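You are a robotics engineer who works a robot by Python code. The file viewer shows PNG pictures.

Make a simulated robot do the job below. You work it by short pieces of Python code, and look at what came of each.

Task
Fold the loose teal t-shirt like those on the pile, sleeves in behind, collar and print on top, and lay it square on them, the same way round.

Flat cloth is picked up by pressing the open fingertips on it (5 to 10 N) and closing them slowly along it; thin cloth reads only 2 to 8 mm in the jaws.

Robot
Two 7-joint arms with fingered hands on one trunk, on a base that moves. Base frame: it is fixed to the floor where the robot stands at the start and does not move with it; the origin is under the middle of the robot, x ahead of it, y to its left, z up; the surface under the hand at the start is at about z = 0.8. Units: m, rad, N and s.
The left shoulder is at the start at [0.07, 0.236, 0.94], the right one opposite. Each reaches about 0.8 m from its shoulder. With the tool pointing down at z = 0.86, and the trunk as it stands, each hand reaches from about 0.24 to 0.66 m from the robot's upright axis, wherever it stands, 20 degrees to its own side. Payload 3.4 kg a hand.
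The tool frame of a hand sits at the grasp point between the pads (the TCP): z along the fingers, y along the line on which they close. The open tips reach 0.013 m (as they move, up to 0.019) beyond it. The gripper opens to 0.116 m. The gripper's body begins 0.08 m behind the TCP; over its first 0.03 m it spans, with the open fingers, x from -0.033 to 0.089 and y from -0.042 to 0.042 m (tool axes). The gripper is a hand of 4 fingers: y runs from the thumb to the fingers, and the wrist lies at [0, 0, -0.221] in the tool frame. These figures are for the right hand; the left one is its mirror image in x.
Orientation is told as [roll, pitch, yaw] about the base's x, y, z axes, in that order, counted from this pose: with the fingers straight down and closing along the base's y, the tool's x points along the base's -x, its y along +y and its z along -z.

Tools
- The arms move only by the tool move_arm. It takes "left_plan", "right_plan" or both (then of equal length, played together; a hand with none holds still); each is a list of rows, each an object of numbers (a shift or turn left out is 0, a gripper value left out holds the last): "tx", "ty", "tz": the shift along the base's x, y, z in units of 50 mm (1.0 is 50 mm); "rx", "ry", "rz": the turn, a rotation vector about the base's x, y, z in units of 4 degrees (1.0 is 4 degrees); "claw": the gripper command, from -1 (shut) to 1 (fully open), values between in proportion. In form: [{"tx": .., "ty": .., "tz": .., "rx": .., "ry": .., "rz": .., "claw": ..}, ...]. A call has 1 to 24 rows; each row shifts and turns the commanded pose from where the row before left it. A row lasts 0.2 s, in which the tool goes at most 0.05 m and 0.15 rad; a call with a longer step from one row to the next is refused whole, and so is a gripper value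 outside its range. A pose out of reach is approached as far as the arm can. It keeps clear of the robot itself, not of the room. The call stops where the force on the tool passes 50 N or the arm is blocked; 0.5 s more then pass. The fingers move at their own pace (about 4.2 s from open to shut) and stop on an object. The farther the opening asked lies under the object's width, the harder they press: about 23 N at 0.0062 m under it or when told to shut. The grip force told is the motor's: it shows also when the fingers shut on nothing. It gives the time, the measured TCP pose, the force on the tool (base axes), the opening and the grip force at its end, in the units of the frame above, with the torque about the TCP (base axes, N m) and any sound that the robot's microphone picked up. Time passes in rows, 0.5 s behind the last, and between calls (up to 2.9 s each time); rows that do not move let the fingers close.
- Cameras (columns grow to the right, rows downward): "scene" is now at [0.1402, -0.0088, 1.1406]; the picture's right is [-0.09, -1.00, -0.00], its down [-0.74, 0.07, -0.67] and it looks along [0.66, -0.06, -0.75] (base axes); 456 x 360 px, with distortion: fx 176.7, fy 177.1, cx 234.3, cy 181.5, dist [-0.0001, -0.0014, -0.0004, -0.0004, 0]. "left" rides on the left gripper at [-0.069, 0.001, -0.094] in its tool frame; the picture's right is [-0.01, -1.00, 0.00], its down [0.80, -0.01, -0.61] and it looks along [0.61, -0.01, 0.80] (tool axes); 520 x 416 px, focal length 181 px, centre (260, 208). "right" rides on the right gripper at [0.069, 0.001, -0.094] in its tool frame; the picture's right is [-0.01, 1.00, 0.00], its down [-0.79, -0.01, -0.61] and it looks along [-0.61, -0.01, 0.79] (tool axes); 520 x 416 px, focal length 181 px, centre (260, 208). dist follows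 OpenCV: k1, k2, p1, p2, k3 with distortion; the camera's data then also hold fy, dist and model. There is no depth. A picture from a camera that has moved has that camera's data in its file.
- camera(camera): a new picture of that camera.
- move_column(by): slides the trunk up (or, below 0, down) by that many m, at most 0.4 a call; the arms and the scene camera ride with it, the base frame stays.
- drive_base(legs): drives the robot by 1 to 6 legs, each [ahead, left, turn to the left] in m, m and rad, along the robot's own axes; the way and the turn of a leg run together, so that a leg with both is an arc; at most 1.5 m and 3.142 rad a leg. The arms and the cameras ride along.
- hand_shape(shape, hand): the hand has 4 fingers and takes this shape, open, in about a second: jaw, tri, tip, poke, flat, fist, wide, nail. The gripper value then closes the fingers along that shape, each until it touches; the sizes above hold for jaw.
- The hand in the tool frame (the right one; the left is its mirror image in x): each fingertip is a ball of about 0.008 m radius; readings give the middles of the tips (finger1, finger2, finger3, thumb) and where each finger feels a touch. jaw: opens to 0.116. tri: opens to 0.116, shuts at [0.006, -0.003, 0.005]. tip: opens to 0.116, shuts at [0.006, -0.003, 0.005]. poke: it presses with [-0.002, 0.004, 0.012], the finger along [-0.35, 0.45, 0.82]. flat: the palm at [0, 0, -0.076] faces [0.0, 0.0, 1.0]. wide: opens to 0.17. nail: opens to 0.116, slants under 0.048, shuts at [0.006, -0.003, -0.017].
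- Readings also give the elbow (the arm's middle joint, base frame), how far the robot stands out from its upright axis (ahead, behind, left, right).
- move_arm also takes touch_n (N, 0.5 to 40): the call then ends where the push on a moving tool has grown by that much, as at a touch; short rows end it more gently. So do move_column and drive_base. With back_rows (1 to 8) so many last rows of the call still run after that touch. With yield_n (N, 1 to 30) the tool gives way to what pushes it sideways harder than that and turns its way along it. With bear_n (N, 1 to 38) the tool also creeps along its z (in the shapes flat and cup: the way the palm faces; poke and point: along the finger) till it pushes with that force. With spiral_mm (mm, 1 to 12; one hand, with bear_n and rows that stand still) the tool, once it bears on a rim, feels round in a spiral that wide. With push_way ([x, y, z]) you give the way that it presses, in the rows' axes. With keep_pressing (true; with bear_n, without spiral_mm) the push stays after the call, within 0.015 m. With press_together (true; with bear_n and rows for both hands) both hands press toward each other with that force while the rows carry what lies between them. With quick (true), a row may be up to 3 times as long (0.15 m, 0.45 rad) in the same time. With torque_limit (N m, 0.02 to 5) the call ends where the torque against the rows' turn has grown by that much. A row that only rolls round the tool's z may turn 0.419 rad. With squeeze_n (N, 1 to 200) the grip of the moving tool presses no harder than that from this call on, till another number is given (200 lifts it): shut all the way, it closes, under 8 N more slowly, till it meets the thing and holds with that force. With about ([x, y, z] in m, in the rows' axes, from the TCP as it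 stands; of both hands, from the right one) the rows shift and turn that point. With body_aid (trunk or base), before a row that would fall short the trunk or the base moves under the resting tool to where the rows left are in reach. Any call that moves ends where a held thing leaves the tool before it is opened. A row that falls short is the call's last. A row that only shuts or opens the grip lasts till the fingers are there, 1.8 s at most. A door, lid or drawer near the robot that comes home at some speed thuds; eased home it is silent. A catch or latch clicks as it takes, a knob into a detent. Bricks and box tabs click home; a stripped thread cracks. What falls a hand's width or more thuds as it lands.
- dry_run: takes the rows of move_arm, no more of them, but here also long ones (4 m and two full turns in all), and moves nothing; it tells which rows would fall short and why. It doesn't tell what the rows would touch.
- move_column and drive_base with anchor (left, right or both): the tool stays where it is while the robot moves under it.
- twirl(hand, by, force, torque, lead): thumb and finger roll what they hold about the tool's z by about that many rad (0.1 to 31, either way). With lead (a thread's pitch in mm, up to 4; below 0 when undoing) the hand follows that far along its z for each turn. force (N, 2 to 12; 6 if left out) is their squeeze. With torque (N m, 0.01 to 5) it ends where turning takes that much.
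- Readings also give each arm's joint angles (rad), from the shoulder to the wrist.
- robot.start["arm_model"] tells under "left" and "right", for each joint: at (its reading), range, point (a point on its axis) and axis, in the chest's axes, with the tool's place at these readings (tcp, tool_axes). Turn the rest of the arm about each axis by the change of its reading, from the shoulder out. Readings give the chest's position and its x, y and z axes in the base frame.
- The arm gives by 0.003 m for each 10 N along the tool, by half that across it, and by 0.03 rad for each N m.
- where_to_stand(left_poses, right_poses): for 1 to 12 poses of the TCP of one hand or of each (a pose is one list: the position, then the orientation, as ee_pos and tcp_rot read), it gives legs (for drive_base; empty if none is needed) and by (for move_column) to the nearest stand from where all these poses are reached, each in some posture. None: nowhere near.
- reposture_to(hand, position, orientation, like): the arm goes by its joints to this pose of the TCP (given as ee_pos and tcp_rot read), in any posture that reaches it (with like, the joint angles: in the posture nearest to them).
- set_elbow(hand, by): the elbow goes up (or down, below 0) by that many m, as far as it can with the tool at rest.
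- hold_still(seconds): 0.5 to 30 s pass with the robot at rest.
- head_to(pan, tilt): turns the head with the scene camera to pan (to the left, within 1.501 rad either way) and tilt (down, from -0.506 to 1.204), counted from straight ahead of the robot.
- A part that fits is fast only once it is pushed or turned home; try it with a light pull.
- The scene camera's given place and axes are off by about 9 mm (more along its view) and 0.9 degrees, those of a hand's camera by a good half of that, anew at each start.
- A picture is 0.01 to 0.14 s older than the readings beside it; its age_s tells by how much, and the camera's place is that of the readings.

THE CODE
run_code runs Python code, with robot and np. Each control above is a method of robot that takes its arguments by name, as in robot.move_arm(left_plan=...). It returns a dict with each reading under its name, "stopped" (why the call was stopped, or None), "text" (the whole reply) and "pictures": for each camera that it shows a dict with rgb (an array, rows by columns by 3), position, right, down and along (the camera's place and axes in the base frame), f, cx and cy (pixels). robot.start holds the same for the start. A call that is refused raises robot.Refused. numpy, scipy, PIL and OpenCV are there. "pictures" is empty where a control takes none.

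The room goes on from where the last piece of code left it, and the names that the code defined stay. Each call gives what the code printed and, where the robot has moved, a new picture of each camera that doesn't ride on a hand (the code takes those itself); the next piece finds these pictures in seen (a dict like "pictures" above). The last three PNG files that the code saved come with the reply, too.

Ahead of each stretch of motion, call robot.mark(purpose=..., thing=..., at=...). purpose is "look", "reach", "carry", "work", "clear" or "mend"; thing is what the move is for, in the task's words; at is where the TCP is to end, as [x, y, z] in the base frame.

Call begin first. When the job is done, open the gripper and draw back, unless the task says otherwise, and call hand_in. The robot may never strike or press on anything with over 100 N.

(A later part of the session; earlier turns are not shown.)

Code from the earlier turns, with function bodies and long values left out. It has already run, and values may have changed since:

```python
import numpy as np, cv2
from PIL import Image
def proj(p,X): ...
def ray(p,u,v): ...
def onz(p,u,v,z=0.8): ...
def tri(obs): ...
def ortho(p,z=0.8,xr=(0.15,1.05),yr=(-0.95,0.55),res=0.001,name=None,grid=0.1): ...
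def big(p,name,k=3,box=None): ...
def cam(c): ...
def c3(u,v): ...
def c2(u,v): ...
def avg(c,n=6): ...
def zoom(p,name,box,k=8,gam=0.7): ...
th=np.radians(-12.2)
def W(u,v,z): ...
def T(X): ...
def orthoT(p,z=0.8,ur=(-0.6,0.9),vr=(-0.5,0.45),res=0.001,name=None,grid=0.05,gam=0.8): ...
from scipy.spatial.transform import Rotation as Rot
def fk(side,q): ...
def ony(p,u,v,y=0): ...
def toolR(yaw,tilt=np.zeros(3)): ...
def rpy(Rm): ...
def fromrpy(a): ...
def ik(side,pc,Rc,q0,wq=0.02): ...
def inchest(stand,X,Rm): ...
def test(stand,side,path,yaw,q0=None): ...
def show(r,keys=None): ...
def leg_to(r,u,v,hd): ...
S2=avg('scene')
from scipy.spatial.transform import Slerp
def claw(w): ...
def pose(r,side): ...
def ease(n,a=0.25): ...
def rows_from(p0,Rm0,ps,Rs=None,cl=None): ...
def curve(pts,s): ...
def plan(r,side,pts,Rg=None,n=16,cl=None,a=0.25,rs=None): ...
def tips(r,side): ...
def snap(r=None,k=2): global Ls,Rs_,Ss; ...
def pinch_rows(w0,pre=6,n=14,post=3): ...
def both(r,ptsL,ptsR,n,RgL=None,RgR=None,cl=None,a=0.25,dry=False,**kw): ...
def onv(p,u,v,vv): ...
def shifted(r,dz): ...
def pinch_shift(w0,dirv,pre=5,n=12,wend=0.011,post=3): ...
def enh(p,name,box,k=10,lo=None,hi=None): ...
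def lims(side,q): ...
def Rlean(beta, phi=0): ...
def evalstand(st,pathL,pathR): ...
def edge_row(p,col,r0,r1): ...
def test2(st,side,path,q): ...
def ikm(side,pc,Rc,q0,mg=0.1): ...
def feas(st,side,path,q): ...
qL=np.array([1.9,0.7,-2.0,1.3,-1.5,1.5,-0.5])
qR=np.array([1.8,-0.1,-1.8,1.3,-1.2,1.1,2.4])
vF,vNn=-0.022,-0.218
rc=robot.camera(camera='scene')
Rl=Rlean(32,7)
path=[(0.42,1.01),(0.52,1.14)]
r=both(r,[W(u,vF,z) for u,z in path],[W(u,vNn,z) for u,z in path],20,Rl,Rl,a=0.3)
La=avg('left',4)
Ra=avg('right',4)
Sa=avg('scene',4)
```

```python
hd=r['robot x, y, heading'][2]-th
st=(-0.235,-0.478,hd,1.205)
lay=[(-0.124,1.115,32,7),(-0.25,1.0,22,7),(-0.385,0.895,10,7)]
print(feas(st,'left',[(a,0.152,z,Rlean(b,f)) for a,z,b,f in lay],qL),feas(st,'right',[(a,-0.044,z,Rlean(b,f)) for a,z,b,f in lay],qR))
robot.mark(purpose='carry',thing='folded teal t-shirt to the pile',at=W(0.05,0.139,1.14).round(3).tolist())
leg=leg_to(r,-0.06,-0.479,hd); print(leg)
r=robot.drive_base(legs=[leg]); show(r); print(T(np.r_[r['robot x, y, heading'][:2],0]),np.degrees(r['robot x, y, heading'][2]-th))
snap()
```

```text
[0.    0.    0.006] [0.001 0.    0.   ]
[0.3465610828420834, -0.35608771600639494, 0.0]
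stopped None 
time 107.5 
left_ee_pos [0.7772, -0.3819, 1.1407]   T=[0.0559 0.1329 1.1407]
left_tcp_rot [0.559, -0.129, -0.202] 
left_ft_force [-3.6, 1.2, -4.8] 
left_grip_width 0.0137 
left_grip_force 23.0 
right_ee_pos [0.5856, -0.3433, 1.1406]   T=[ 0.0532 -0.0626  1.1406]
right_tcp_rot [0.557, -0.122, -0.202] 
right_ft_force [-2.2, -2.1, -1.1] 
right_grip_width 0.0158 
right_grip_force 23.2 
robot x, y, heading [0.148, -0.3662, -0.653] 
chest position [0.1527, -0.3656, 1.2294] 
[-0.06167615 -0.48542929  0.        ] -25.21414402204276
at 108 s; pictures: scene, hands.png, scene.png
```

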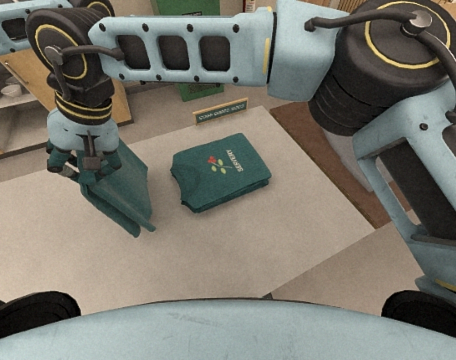

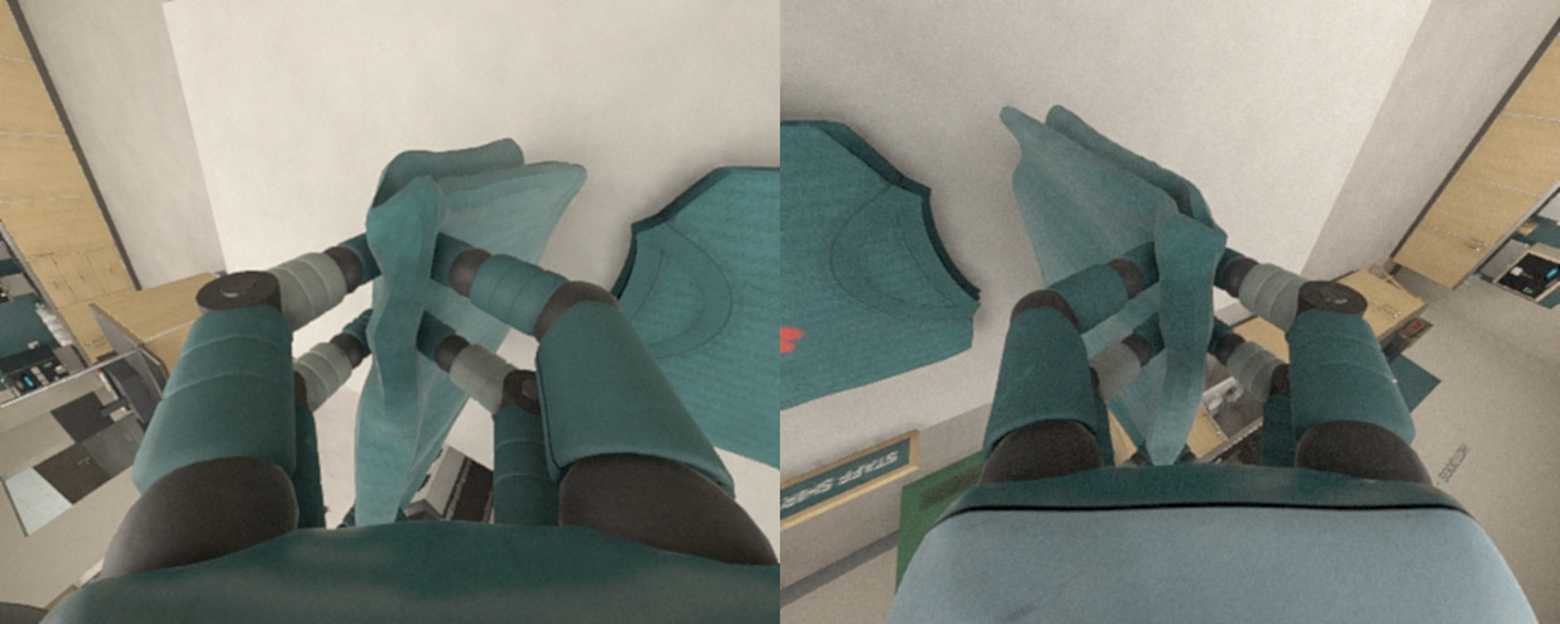

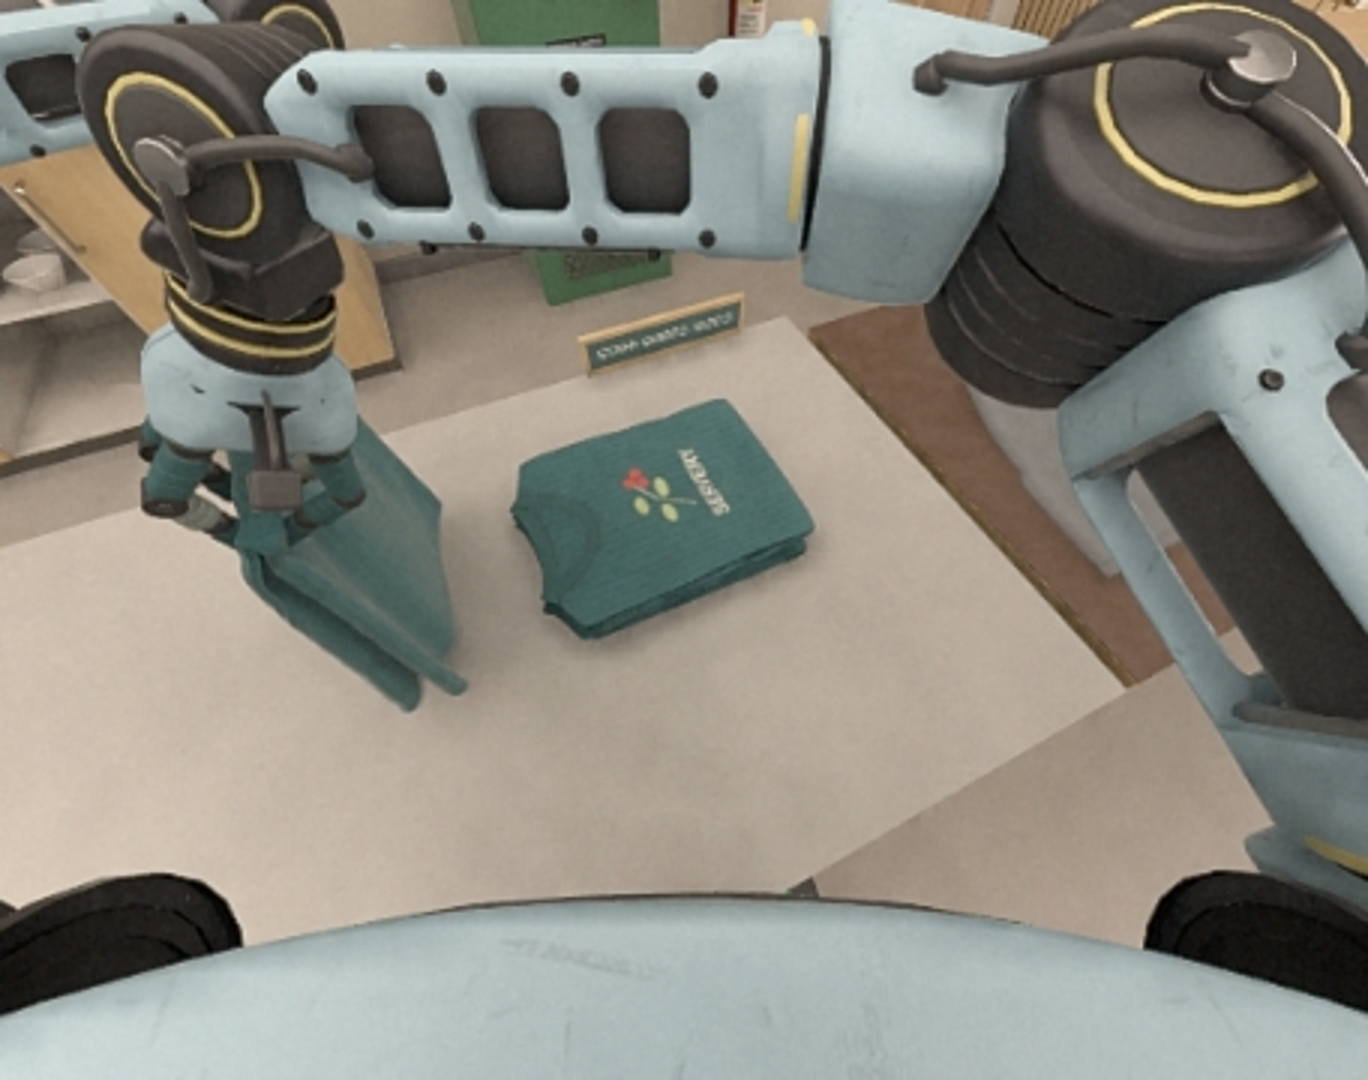

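```python
La=avg('left',4); Ra=avg('right',4); Sp=avg('scene',8); Lp,Rp=La,Ra
ims=[orthoT(p,z=0.856,ur=(-0.45,0.15),vr=(-0.17,0.27),res=0.0008,grid=0.05) for p in (Sp,La,Ra)]
Image.fromarray(np.vstack([np.hstack(ims[:2]),np.hstack([ims[2],orthoT(S2,z=0.856,ur=(-0.45,0.15),vr=(-0.17,0.27),res=0.0008,grid=0.05)])])).save('o1.png')
zoom(Sp,'z0.png',(120,120,290,250),7,0.6)
zoom(Ra,'z1.png',(0,50,220,290),4,0.6)
```

```text
at 110 s; pictures: o1.png, z0.png, z1.png
```

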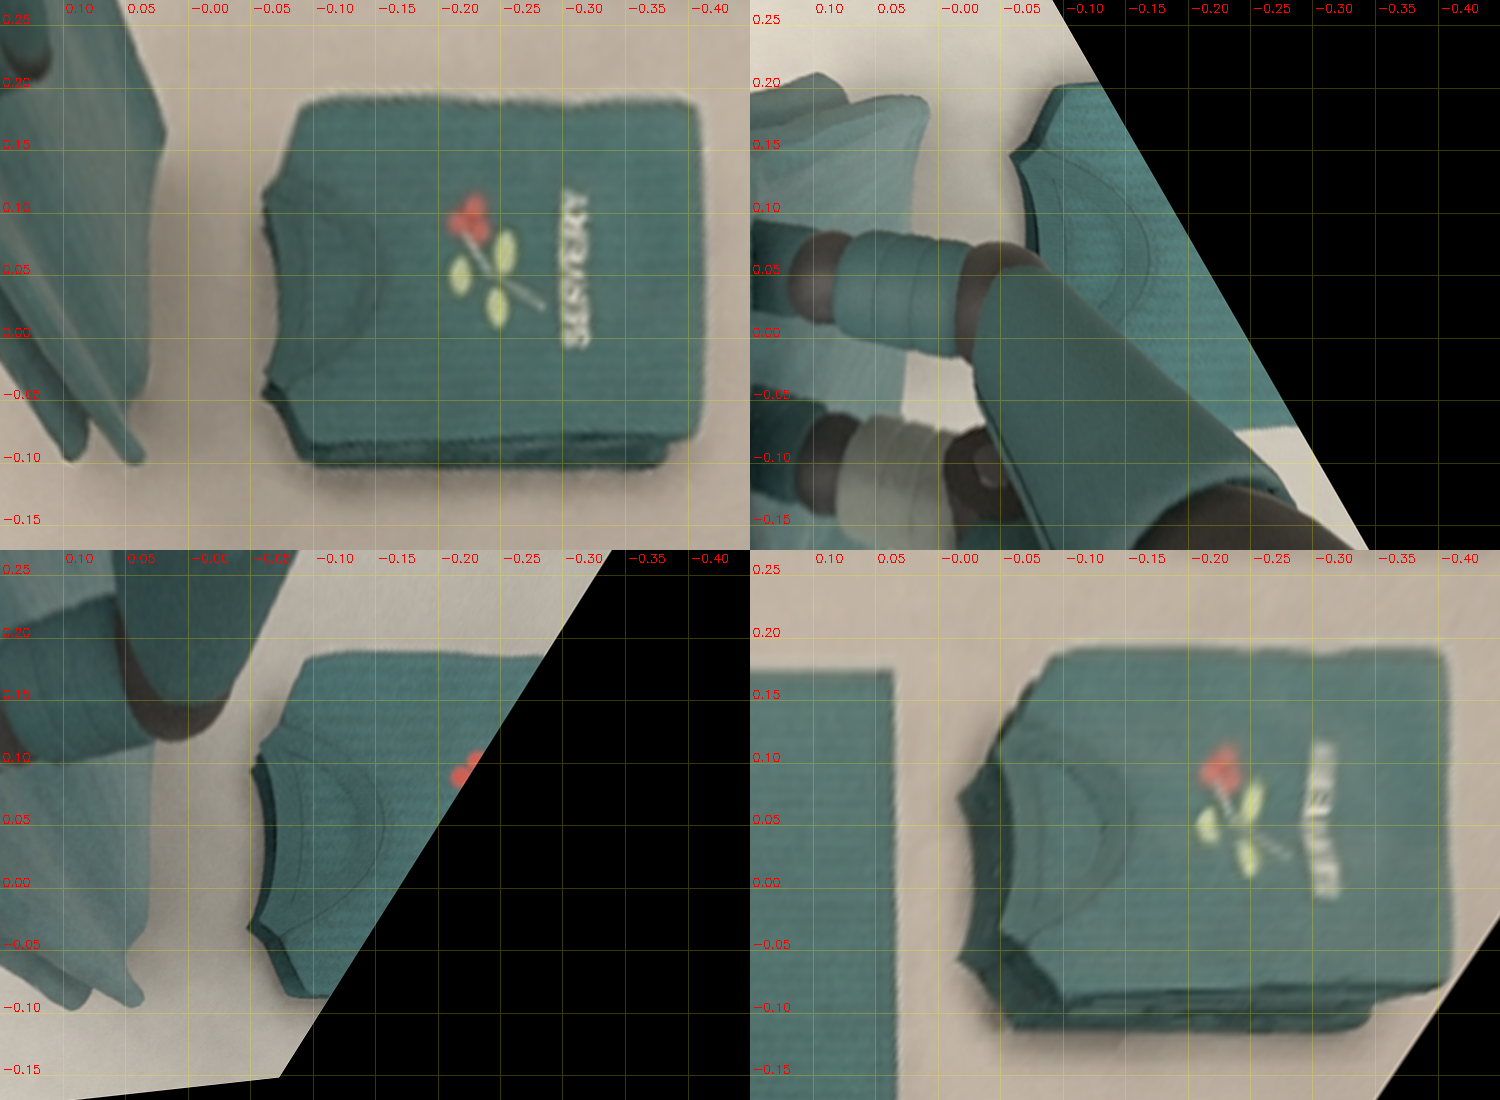

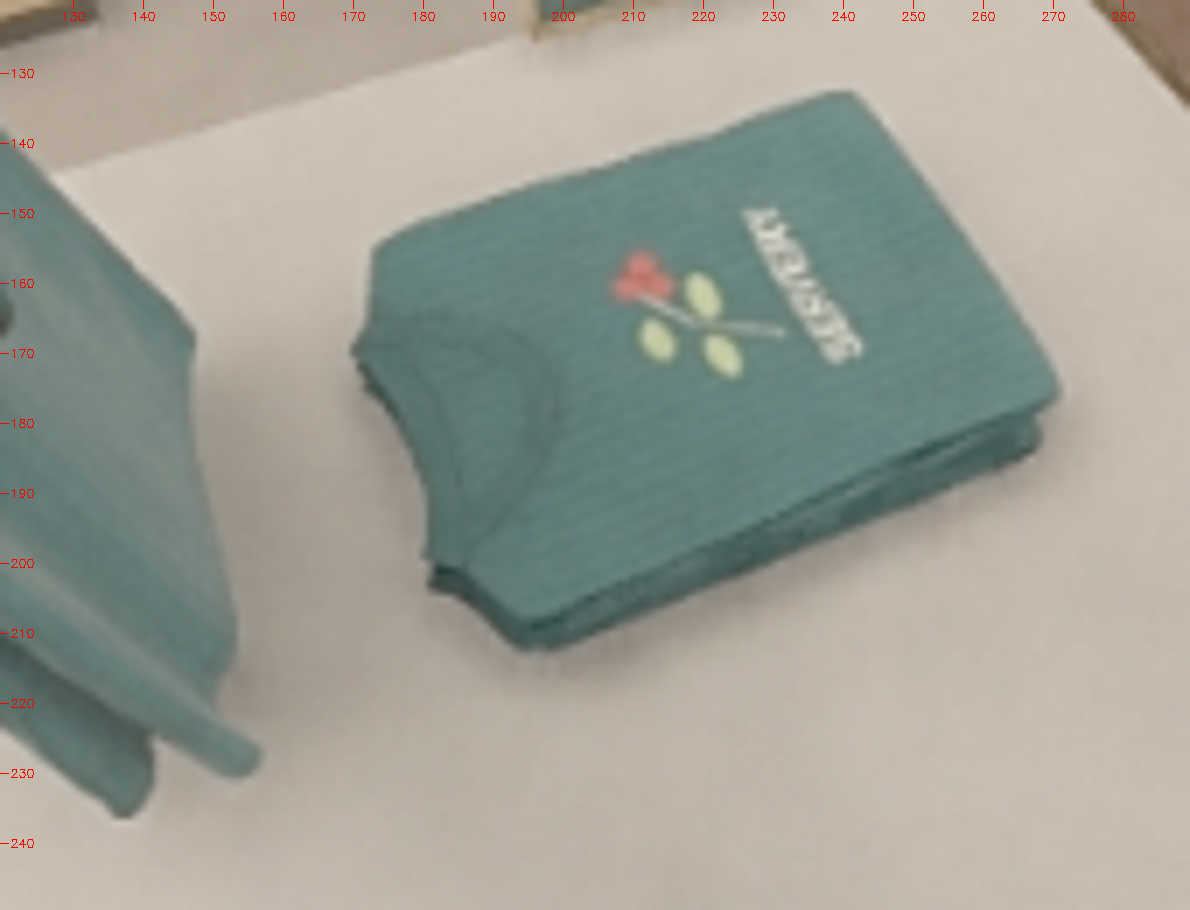

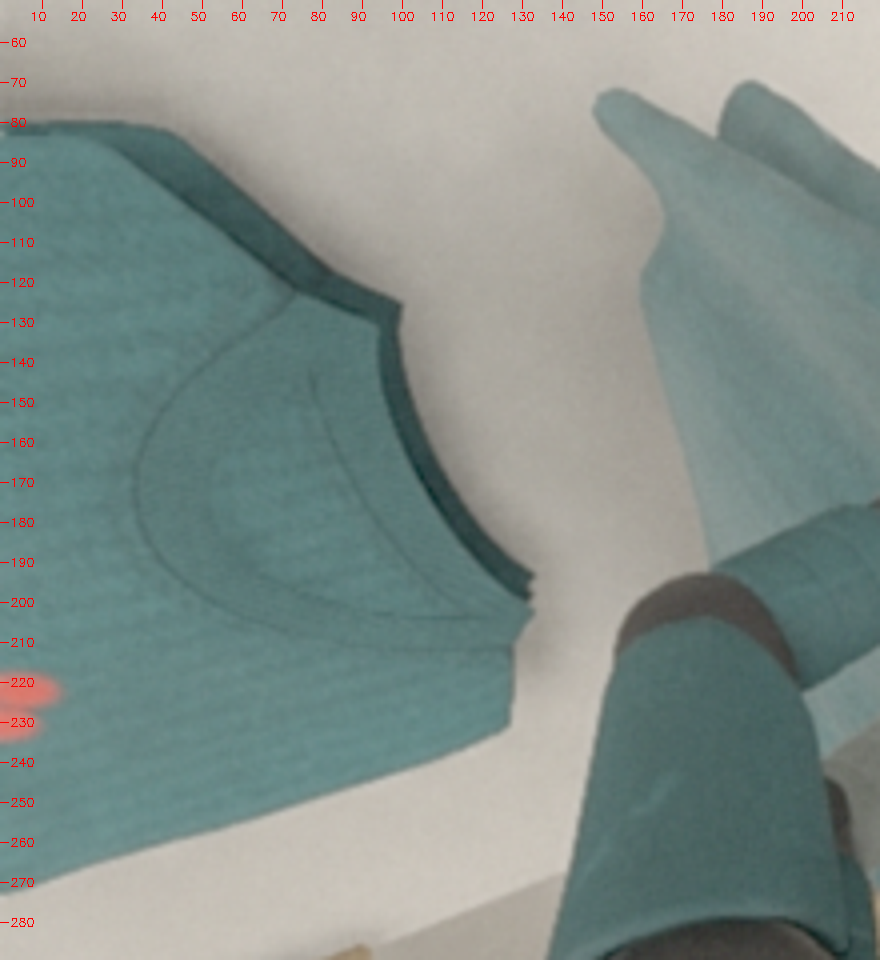

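```python
robot.mark(purpose='carry',thing='folded teal t-shirt onto the pile',at=W(-0.385,0.152,0.897).round(3).tolist())
r=robot.move_column(by=-0.022)
leg=leg_to(r,-0.24,-0.477,hd); print(leg)
r=robot.drive_base(legs=[leg]); show(r); print(T(np.r_[r['robot x, y, heading'][:2],0]),np.degrees(r['robot x, y, heading'][2]-th))
snap()
```

```text
[0.08390796807084878, -0.1575752048990777, -0.0040000000000000036]
stopped None 
time 113.1 
left_ee_pos [0.7523, -0.5557, 1.1185]   T=[-0.1192  0.1453  1.1185]
left_tcp_rot [0.559, -0.129, -0.208] 
left_ft_force [-3.0, 2.1, -4.1] 
left_grip_width 0.0137 
left_grip_force 23.0 
right_ee_pos [0.561, -0.5162, 1.1186]   T=[-0.121  -0.0501  1.1186]
right_tcp_rot [0.557, -0.122, -0.208] 
right_ft_force [-2.8, -1.8, -0.6] 
right_grip_width 0.0158 
right_grip_force 23.0 
robot x, y, heading [0.1233, -0.5371, -0.659] 
chest position [0.1279, -0.5368, 1.2068] 
[-0.23393624 -0.47345605  0.        ] -25.557918699121256
at 114 s; pictures: scene, hands.png, scene.png
```

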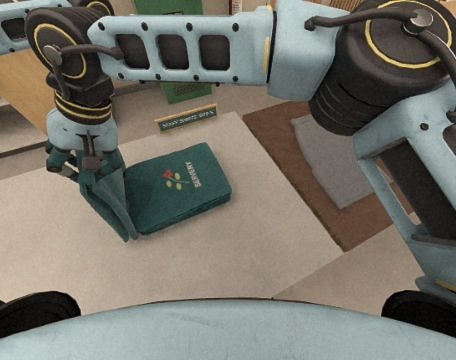

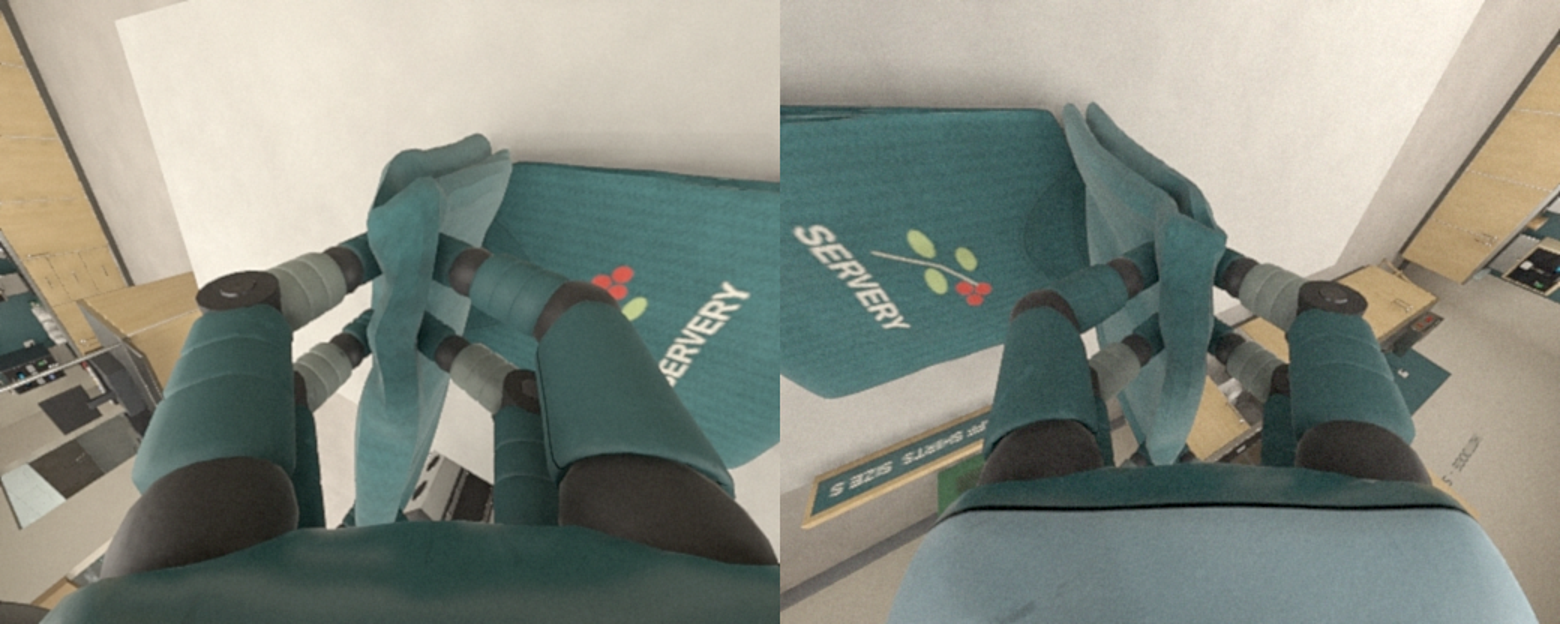

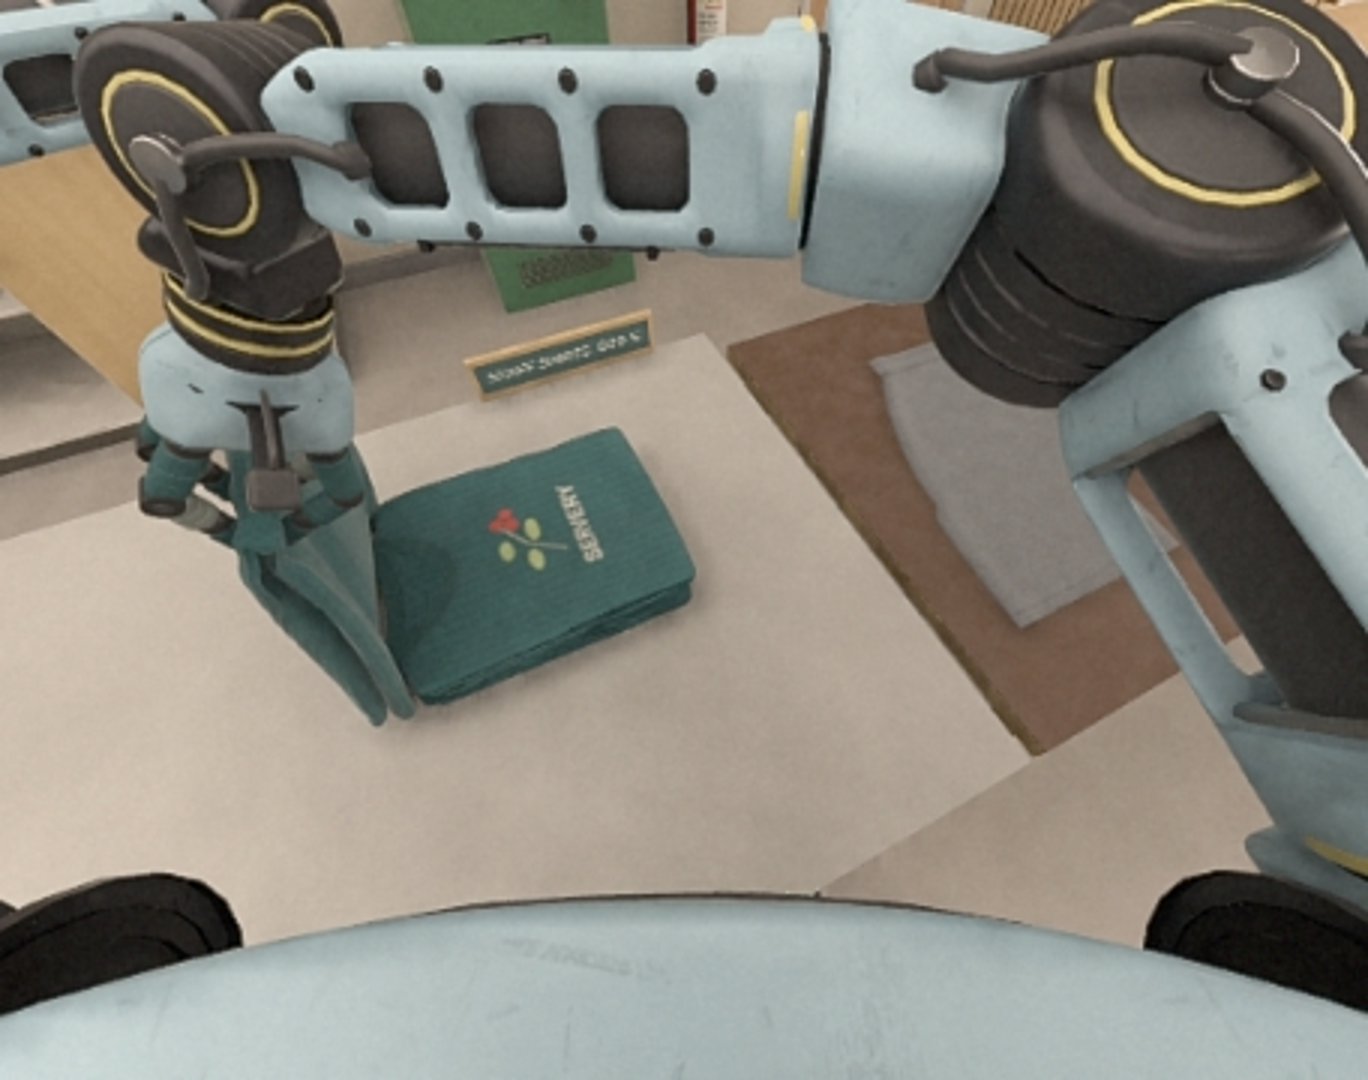

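```python
vc=0.054; hv=0.098
path=[(-0.195,1.082),(-0.29,0.992),(-0.352,0.925),(-0.376,0.903)]
Rl=Rlean(12,7)
vv=[0.049,0.052,vc,vc]
r=both(r,[W(u,v+hv,z) for (u,z),v in zip(path,vv)],[W(u,v-hv,z) for (u,z),v in zip(path,vv)],24,Rl,Rl,a=0.25)
print(r['left_joint angles'],r['right_joint angles'])
snap(); orthoT(Ss,z=0.875,ur=(-0.5,0.1),vr=(-0.17,0.27),res=0.0006,name='o0.png')
```

```text
stopped None 
time 120.1 
left_ee_pos [0.7042, -0.8097, 0.9026]   T=[-0.3776  0.1519  0.9026]
left_tcp_rot [0.215, -0.124, -0.209] 
left_ft_force [-3.4, 3.0, -4.3] 
left_grip_width 0.0131 
left_grip_force 23.7 
right_ee_pos [0.5119, -0.7678, 0.9031]   T=[-0.3773 -0.0449  0.9031]
right_tcp_rot [0.213, -0.122, -0.213] 
right_ft_force [-1.6, -2.3, -1.1] 
right_grip_width 0.0155 
right_grip_force 23.2 
robot x, y, heading [0.1232, -0.5371, -0.659] 
chest position [0.1271, -0.5397, 1.2068] 
[1.499, -0.058, -1.948, 0.431, -1.491, 1.45, -0.604] [1.784, 0.164, -2.086, 1.576, -1.279, 0.862, 2.381]
at 120 s; pictures: scene, hands.png, scene.png, o0.png
```

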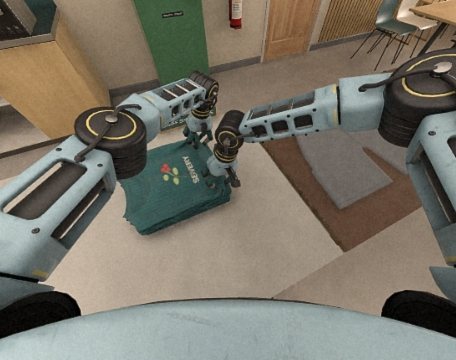

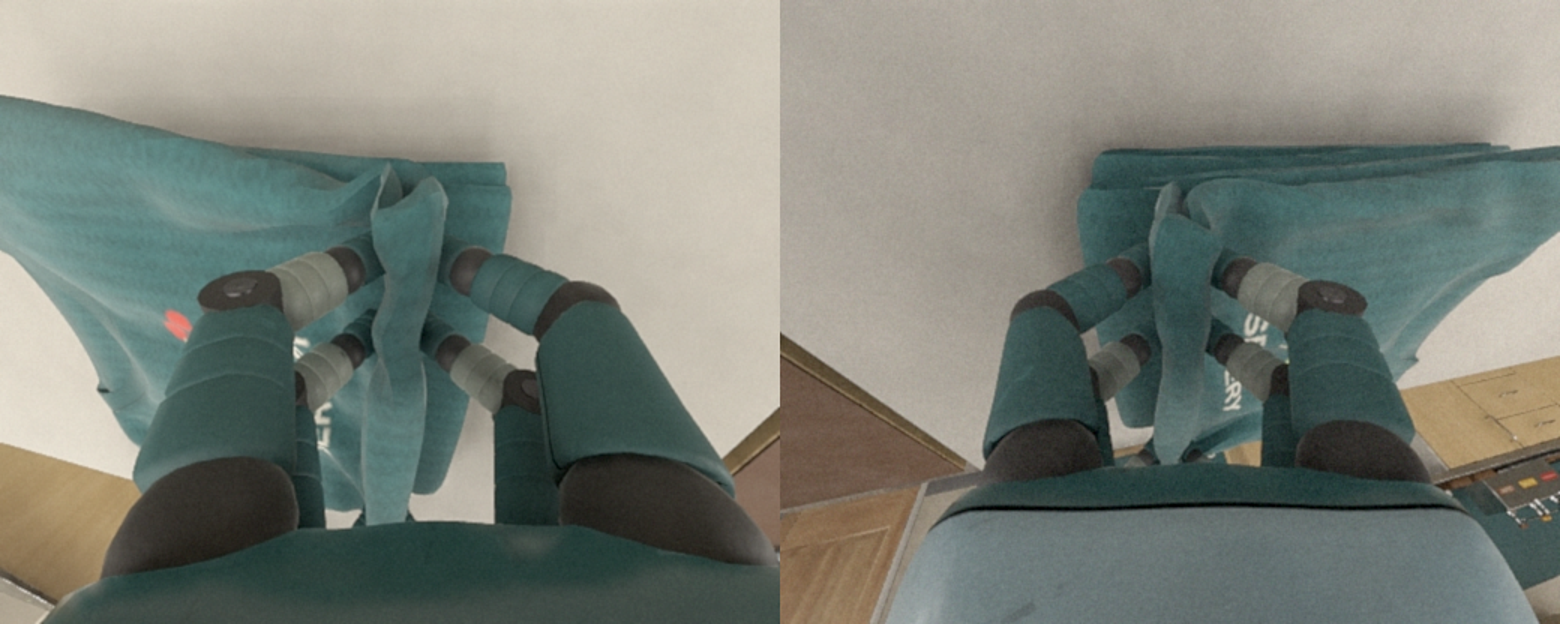

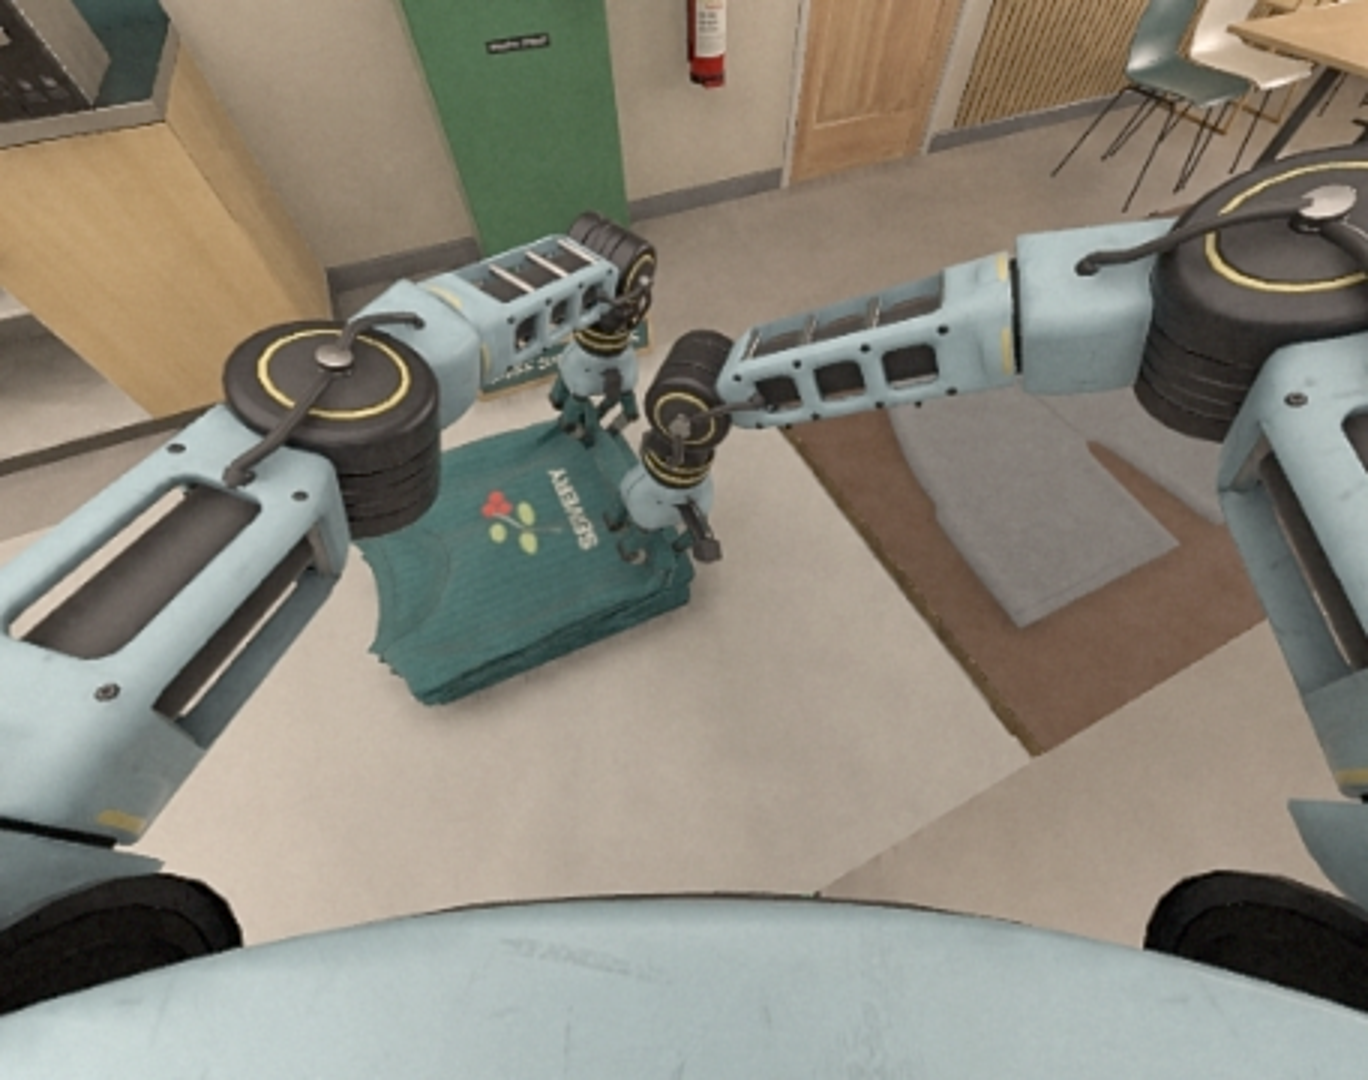

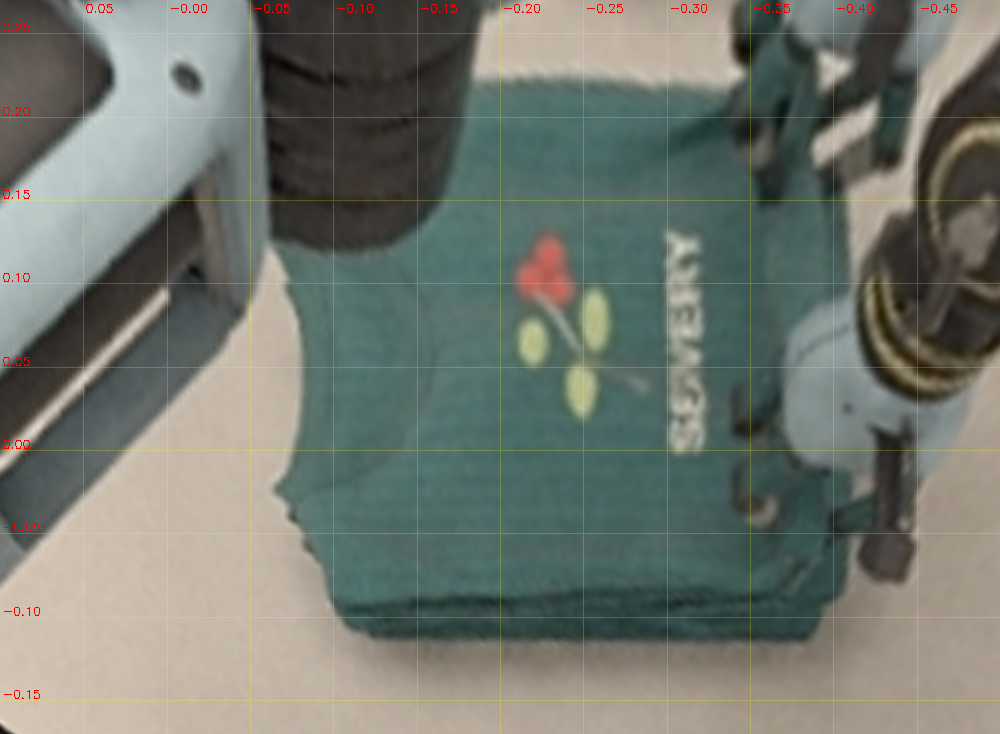

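```python
La=avg('left',6); Ra=avg('right',6); Sa=avg('scene',8)
ims=[orthoT(p,z=0.878,ur=(-0.47,0.0),vr=(-0.15,0.27),res=0.0006,grid=0.025) for p in (La,Ra)]
Image.fromarray(np.hstack(ims)).save('o1.png')
zoom(Sa,'z0.png',(110,125,250,245),8,0.6)
pL=dict(La); 
m=np.vstack([(255*(La['rgb'][40:340]/255.)**0.7).astype(np.uint8),(255*(Ra['rgb'][70:320]/255.)**0.6).astype(np.uint8)])
Image.fromarray(m).resize((int(520*2.4),int(550*2.4)),Image.BICUBIC).save('z1.png')
print(T(La['position']),T(Ra['position']))
def redc(p,box):
    a=p['rgb'][box[1]:box[3],box[0]:box[2]].astype(float); m=(a[...,0]-a[...,1])>35
    y,x=np.nonzero(m); return x.mean()+box[0],y.mean()+box[1]
b=redc(Sa,(150,155,185,185)); print(b,[T(onz(Sa,*b,z)).round(3) for z in(0.875,0.885,0.895)])
b=redc(Sp,(200,145,225,175)); print(b,T(onz(Sp,*b,0.86)).round(3))
```

```text
[-0.39682129  0.20887544  1.0041    ] [-0.39734954 -0.12433826  0.9866    ]
(np.float64(165.0), np.float64(168.09615384615384)) [array([-0.227,  0.105,  0.875]), array([-0.228,  0.096,  0.885]), array([-0.23 ,  0.087,  0.895])]
(np.float64(211.37142857142857), np.float64(159.62857142857143)) [-0.225  0.09   0.86 ]
at 120 s; pictures: o1.png, z0.png, z1.png
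```

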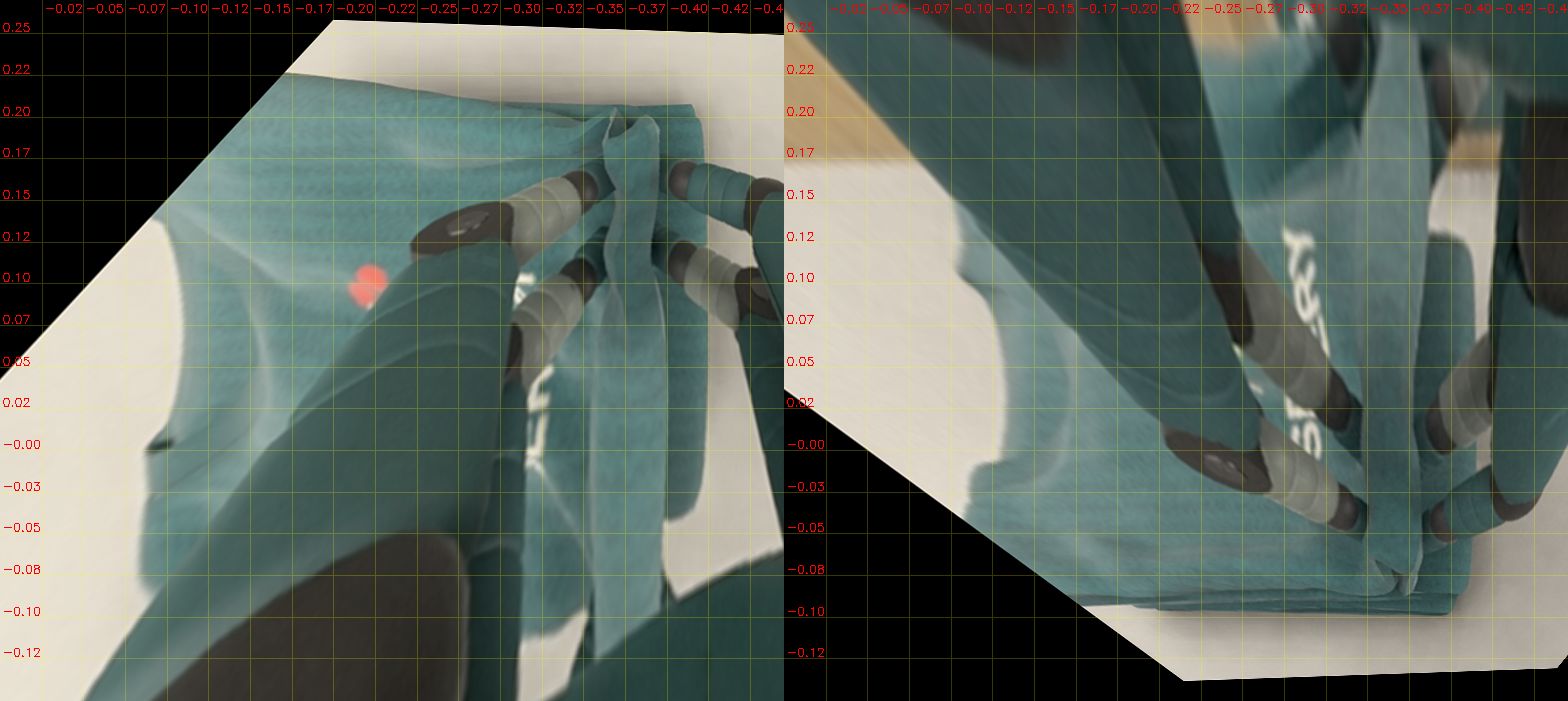

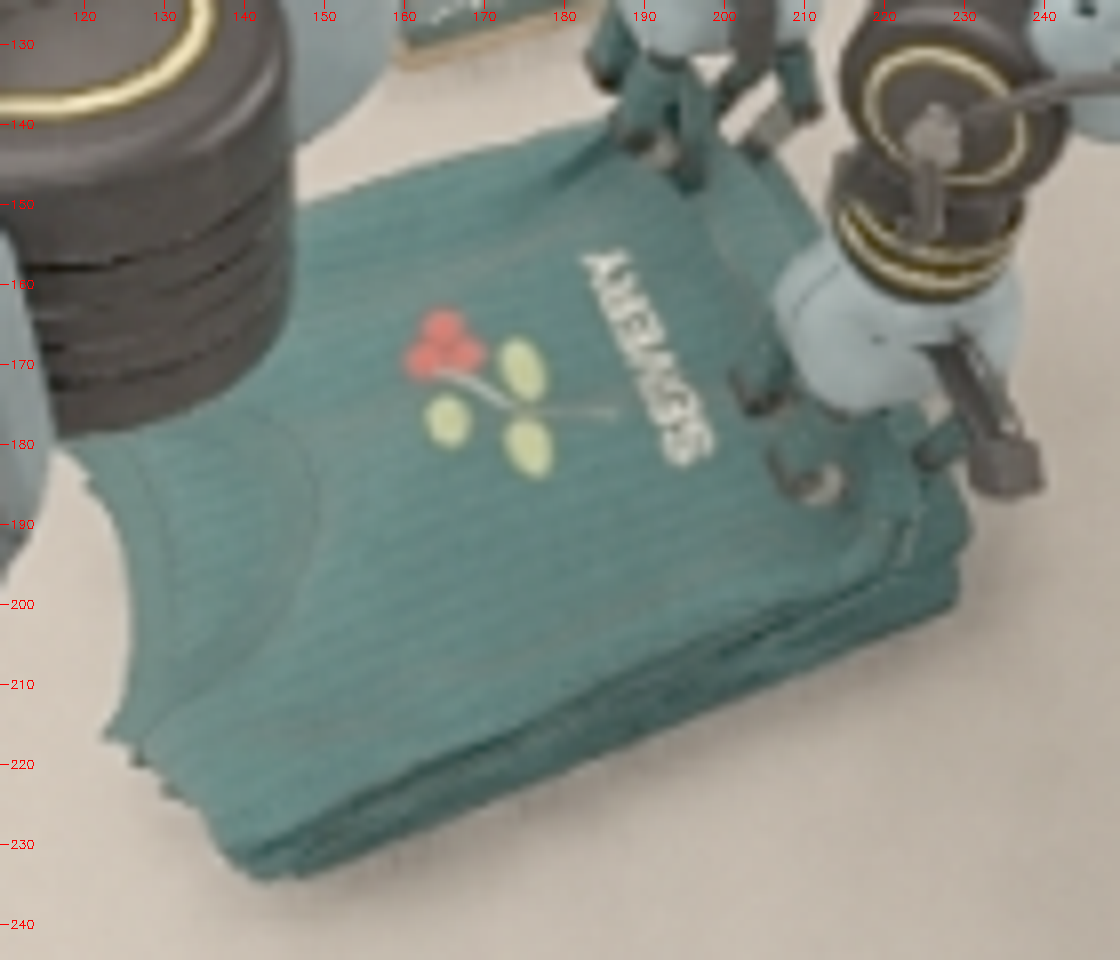

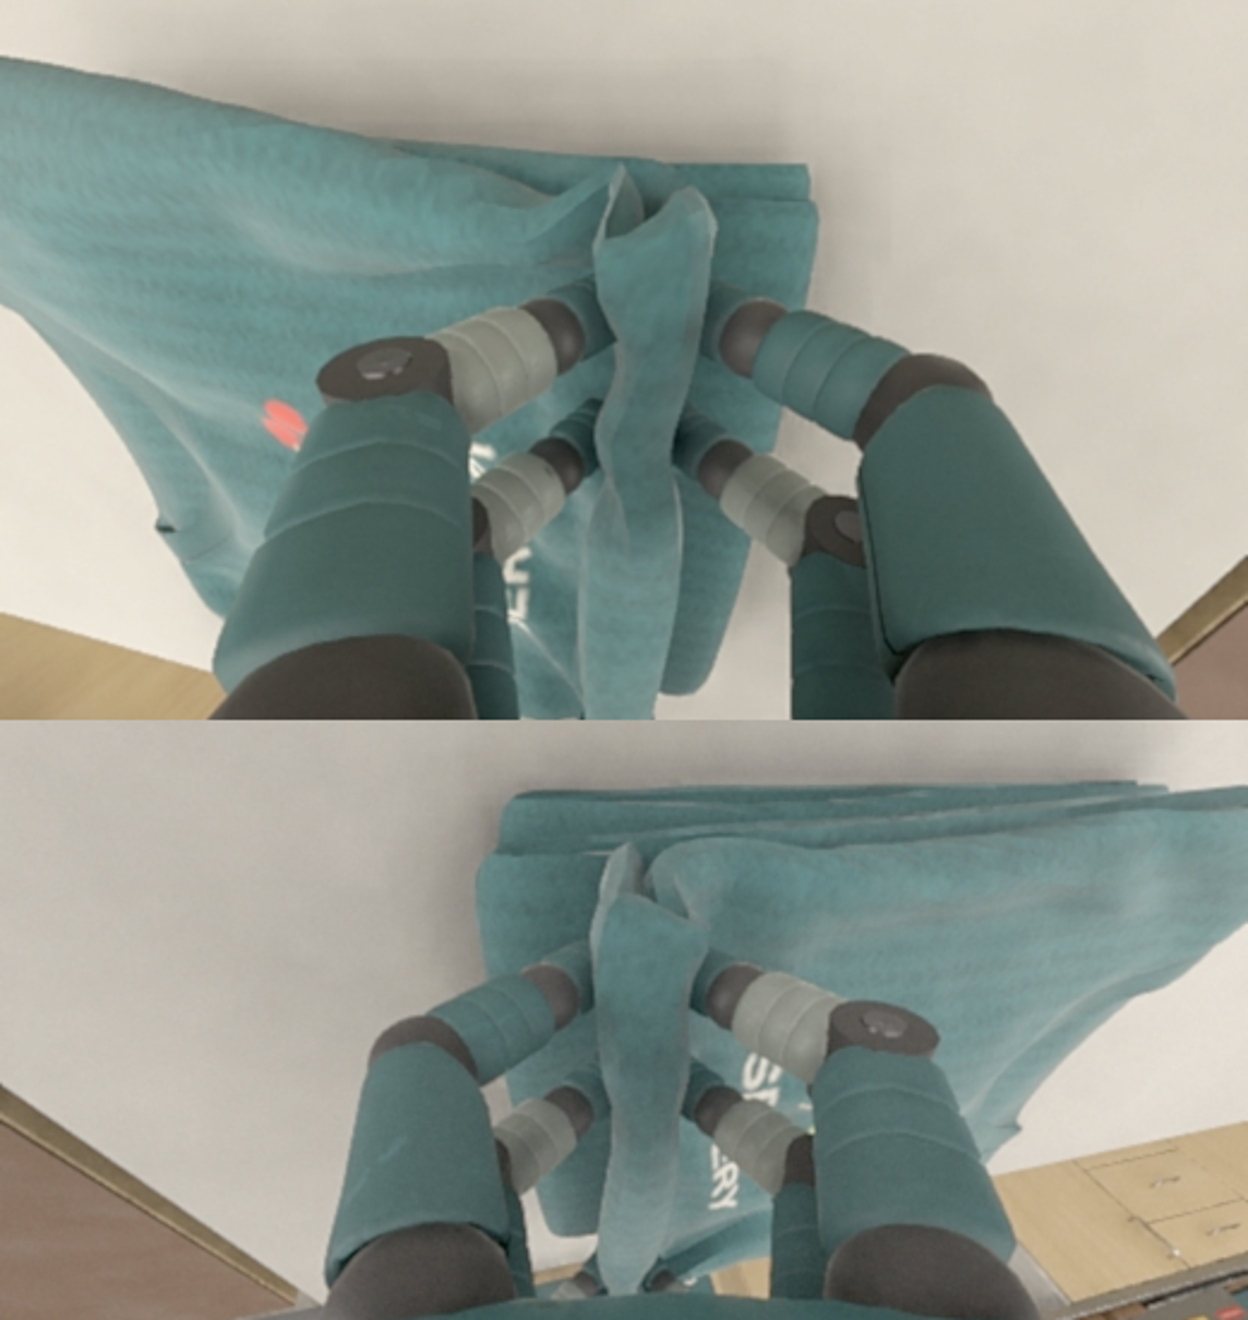

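```python
def seq(r,side,dv):
    p0,Rm0=pose(r,side)
    way=[(-0.379,0.899),(-0.380,0.895),(-0.381,0.895),(-0.383,0.895),(-0.385,0.895),(-0.387,0.896),(-0.389,0.897),(-0.391,0.899),(-0.392,0.903),(-0.393,0.910),(-0.393,0.922),(-0.392,0.940),(-0.389,0.962),(-0.383,0.984),(-0.376,1.0),(-0.372,1.008)]
    vs=[0.053]*12+[0.051,0.047,0.042,0.04]
    ps=[W(u,v+dv,z) for (u,z),v in zip(way,vs)]
    Rs=Slerp([0,1],Rot.from_matrix([Rm0,Rlean(12,10)]))(np.clip(np.arange(1,17)/8,0,1)).as_matrix()
    cl=[None,None]+[claw(0.06)]*14
    return rows_from(p0,Rm0,ps,Rs,cl)
lp=seq(r,'left',hv); rp=seq(r,'right',-hv)
d=robot.dry_run(left_plan=lp,right_plan=rp)['text']; print(d)
if d.startswith('every'):
    robot.mark(purpose='clear',thing='folded teal t-shirt on the pile',at=W(-0.372,0.138,1.008).round(3).tolist())
    r=robot.move_arm(left_plan=lp,right_plan=rp); show(r)
    snap(); orthoT(Ss,z=0.878,ur=(-0.5,0.1),vr=(-0.17,0.27),res=0.0006,name='o0.png')
```

```text
every row is in reach
left fingertips at the last pose, as now bent (base frame): [[0.712, -0.796, 1.011], [0.676, -0.786, 1.004], [0.673, -0.806, 1.0], [0.709, -0.815, 1.008]]
right fingertips at the last pose, as now bent (base frame): [[0.485, -0.746, 1.004], [0.522, -0.753, 1.011], [0.518, -0.773, 1.006], [0.481, -0.767, 1.0]]
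stopped None 
time 124.6 
left_ee_pos [0.6924, -0.8012, 1.0082]   T=[-0.3718  0.1386  1.0082]
left_tcp_rot [0.206, -0.173, -0.215] 
left_ft_force [-2.4, 1.5, -3.8] 
left_grip_width 0.0605 
left_grip_force 0.0 
right_ee_pos [0.501, -0.7601, 1.008]   T=[-0.3721 -0.0572  1.008 ]
right_tcp_rot [0.211, -0.175, -0.213] 
right_ft_force [-1.9, -2.4, -1.0] 
right_grip_width 0.0603 
right_grip_force 0.1 
robot x, y, heading [0.1232, -0.5371, -0.659] 
chest position [0.1269, -0.5397, 1.2068]
at 125 s; pictures: scene, hands.png, scene.png, o0.png
```

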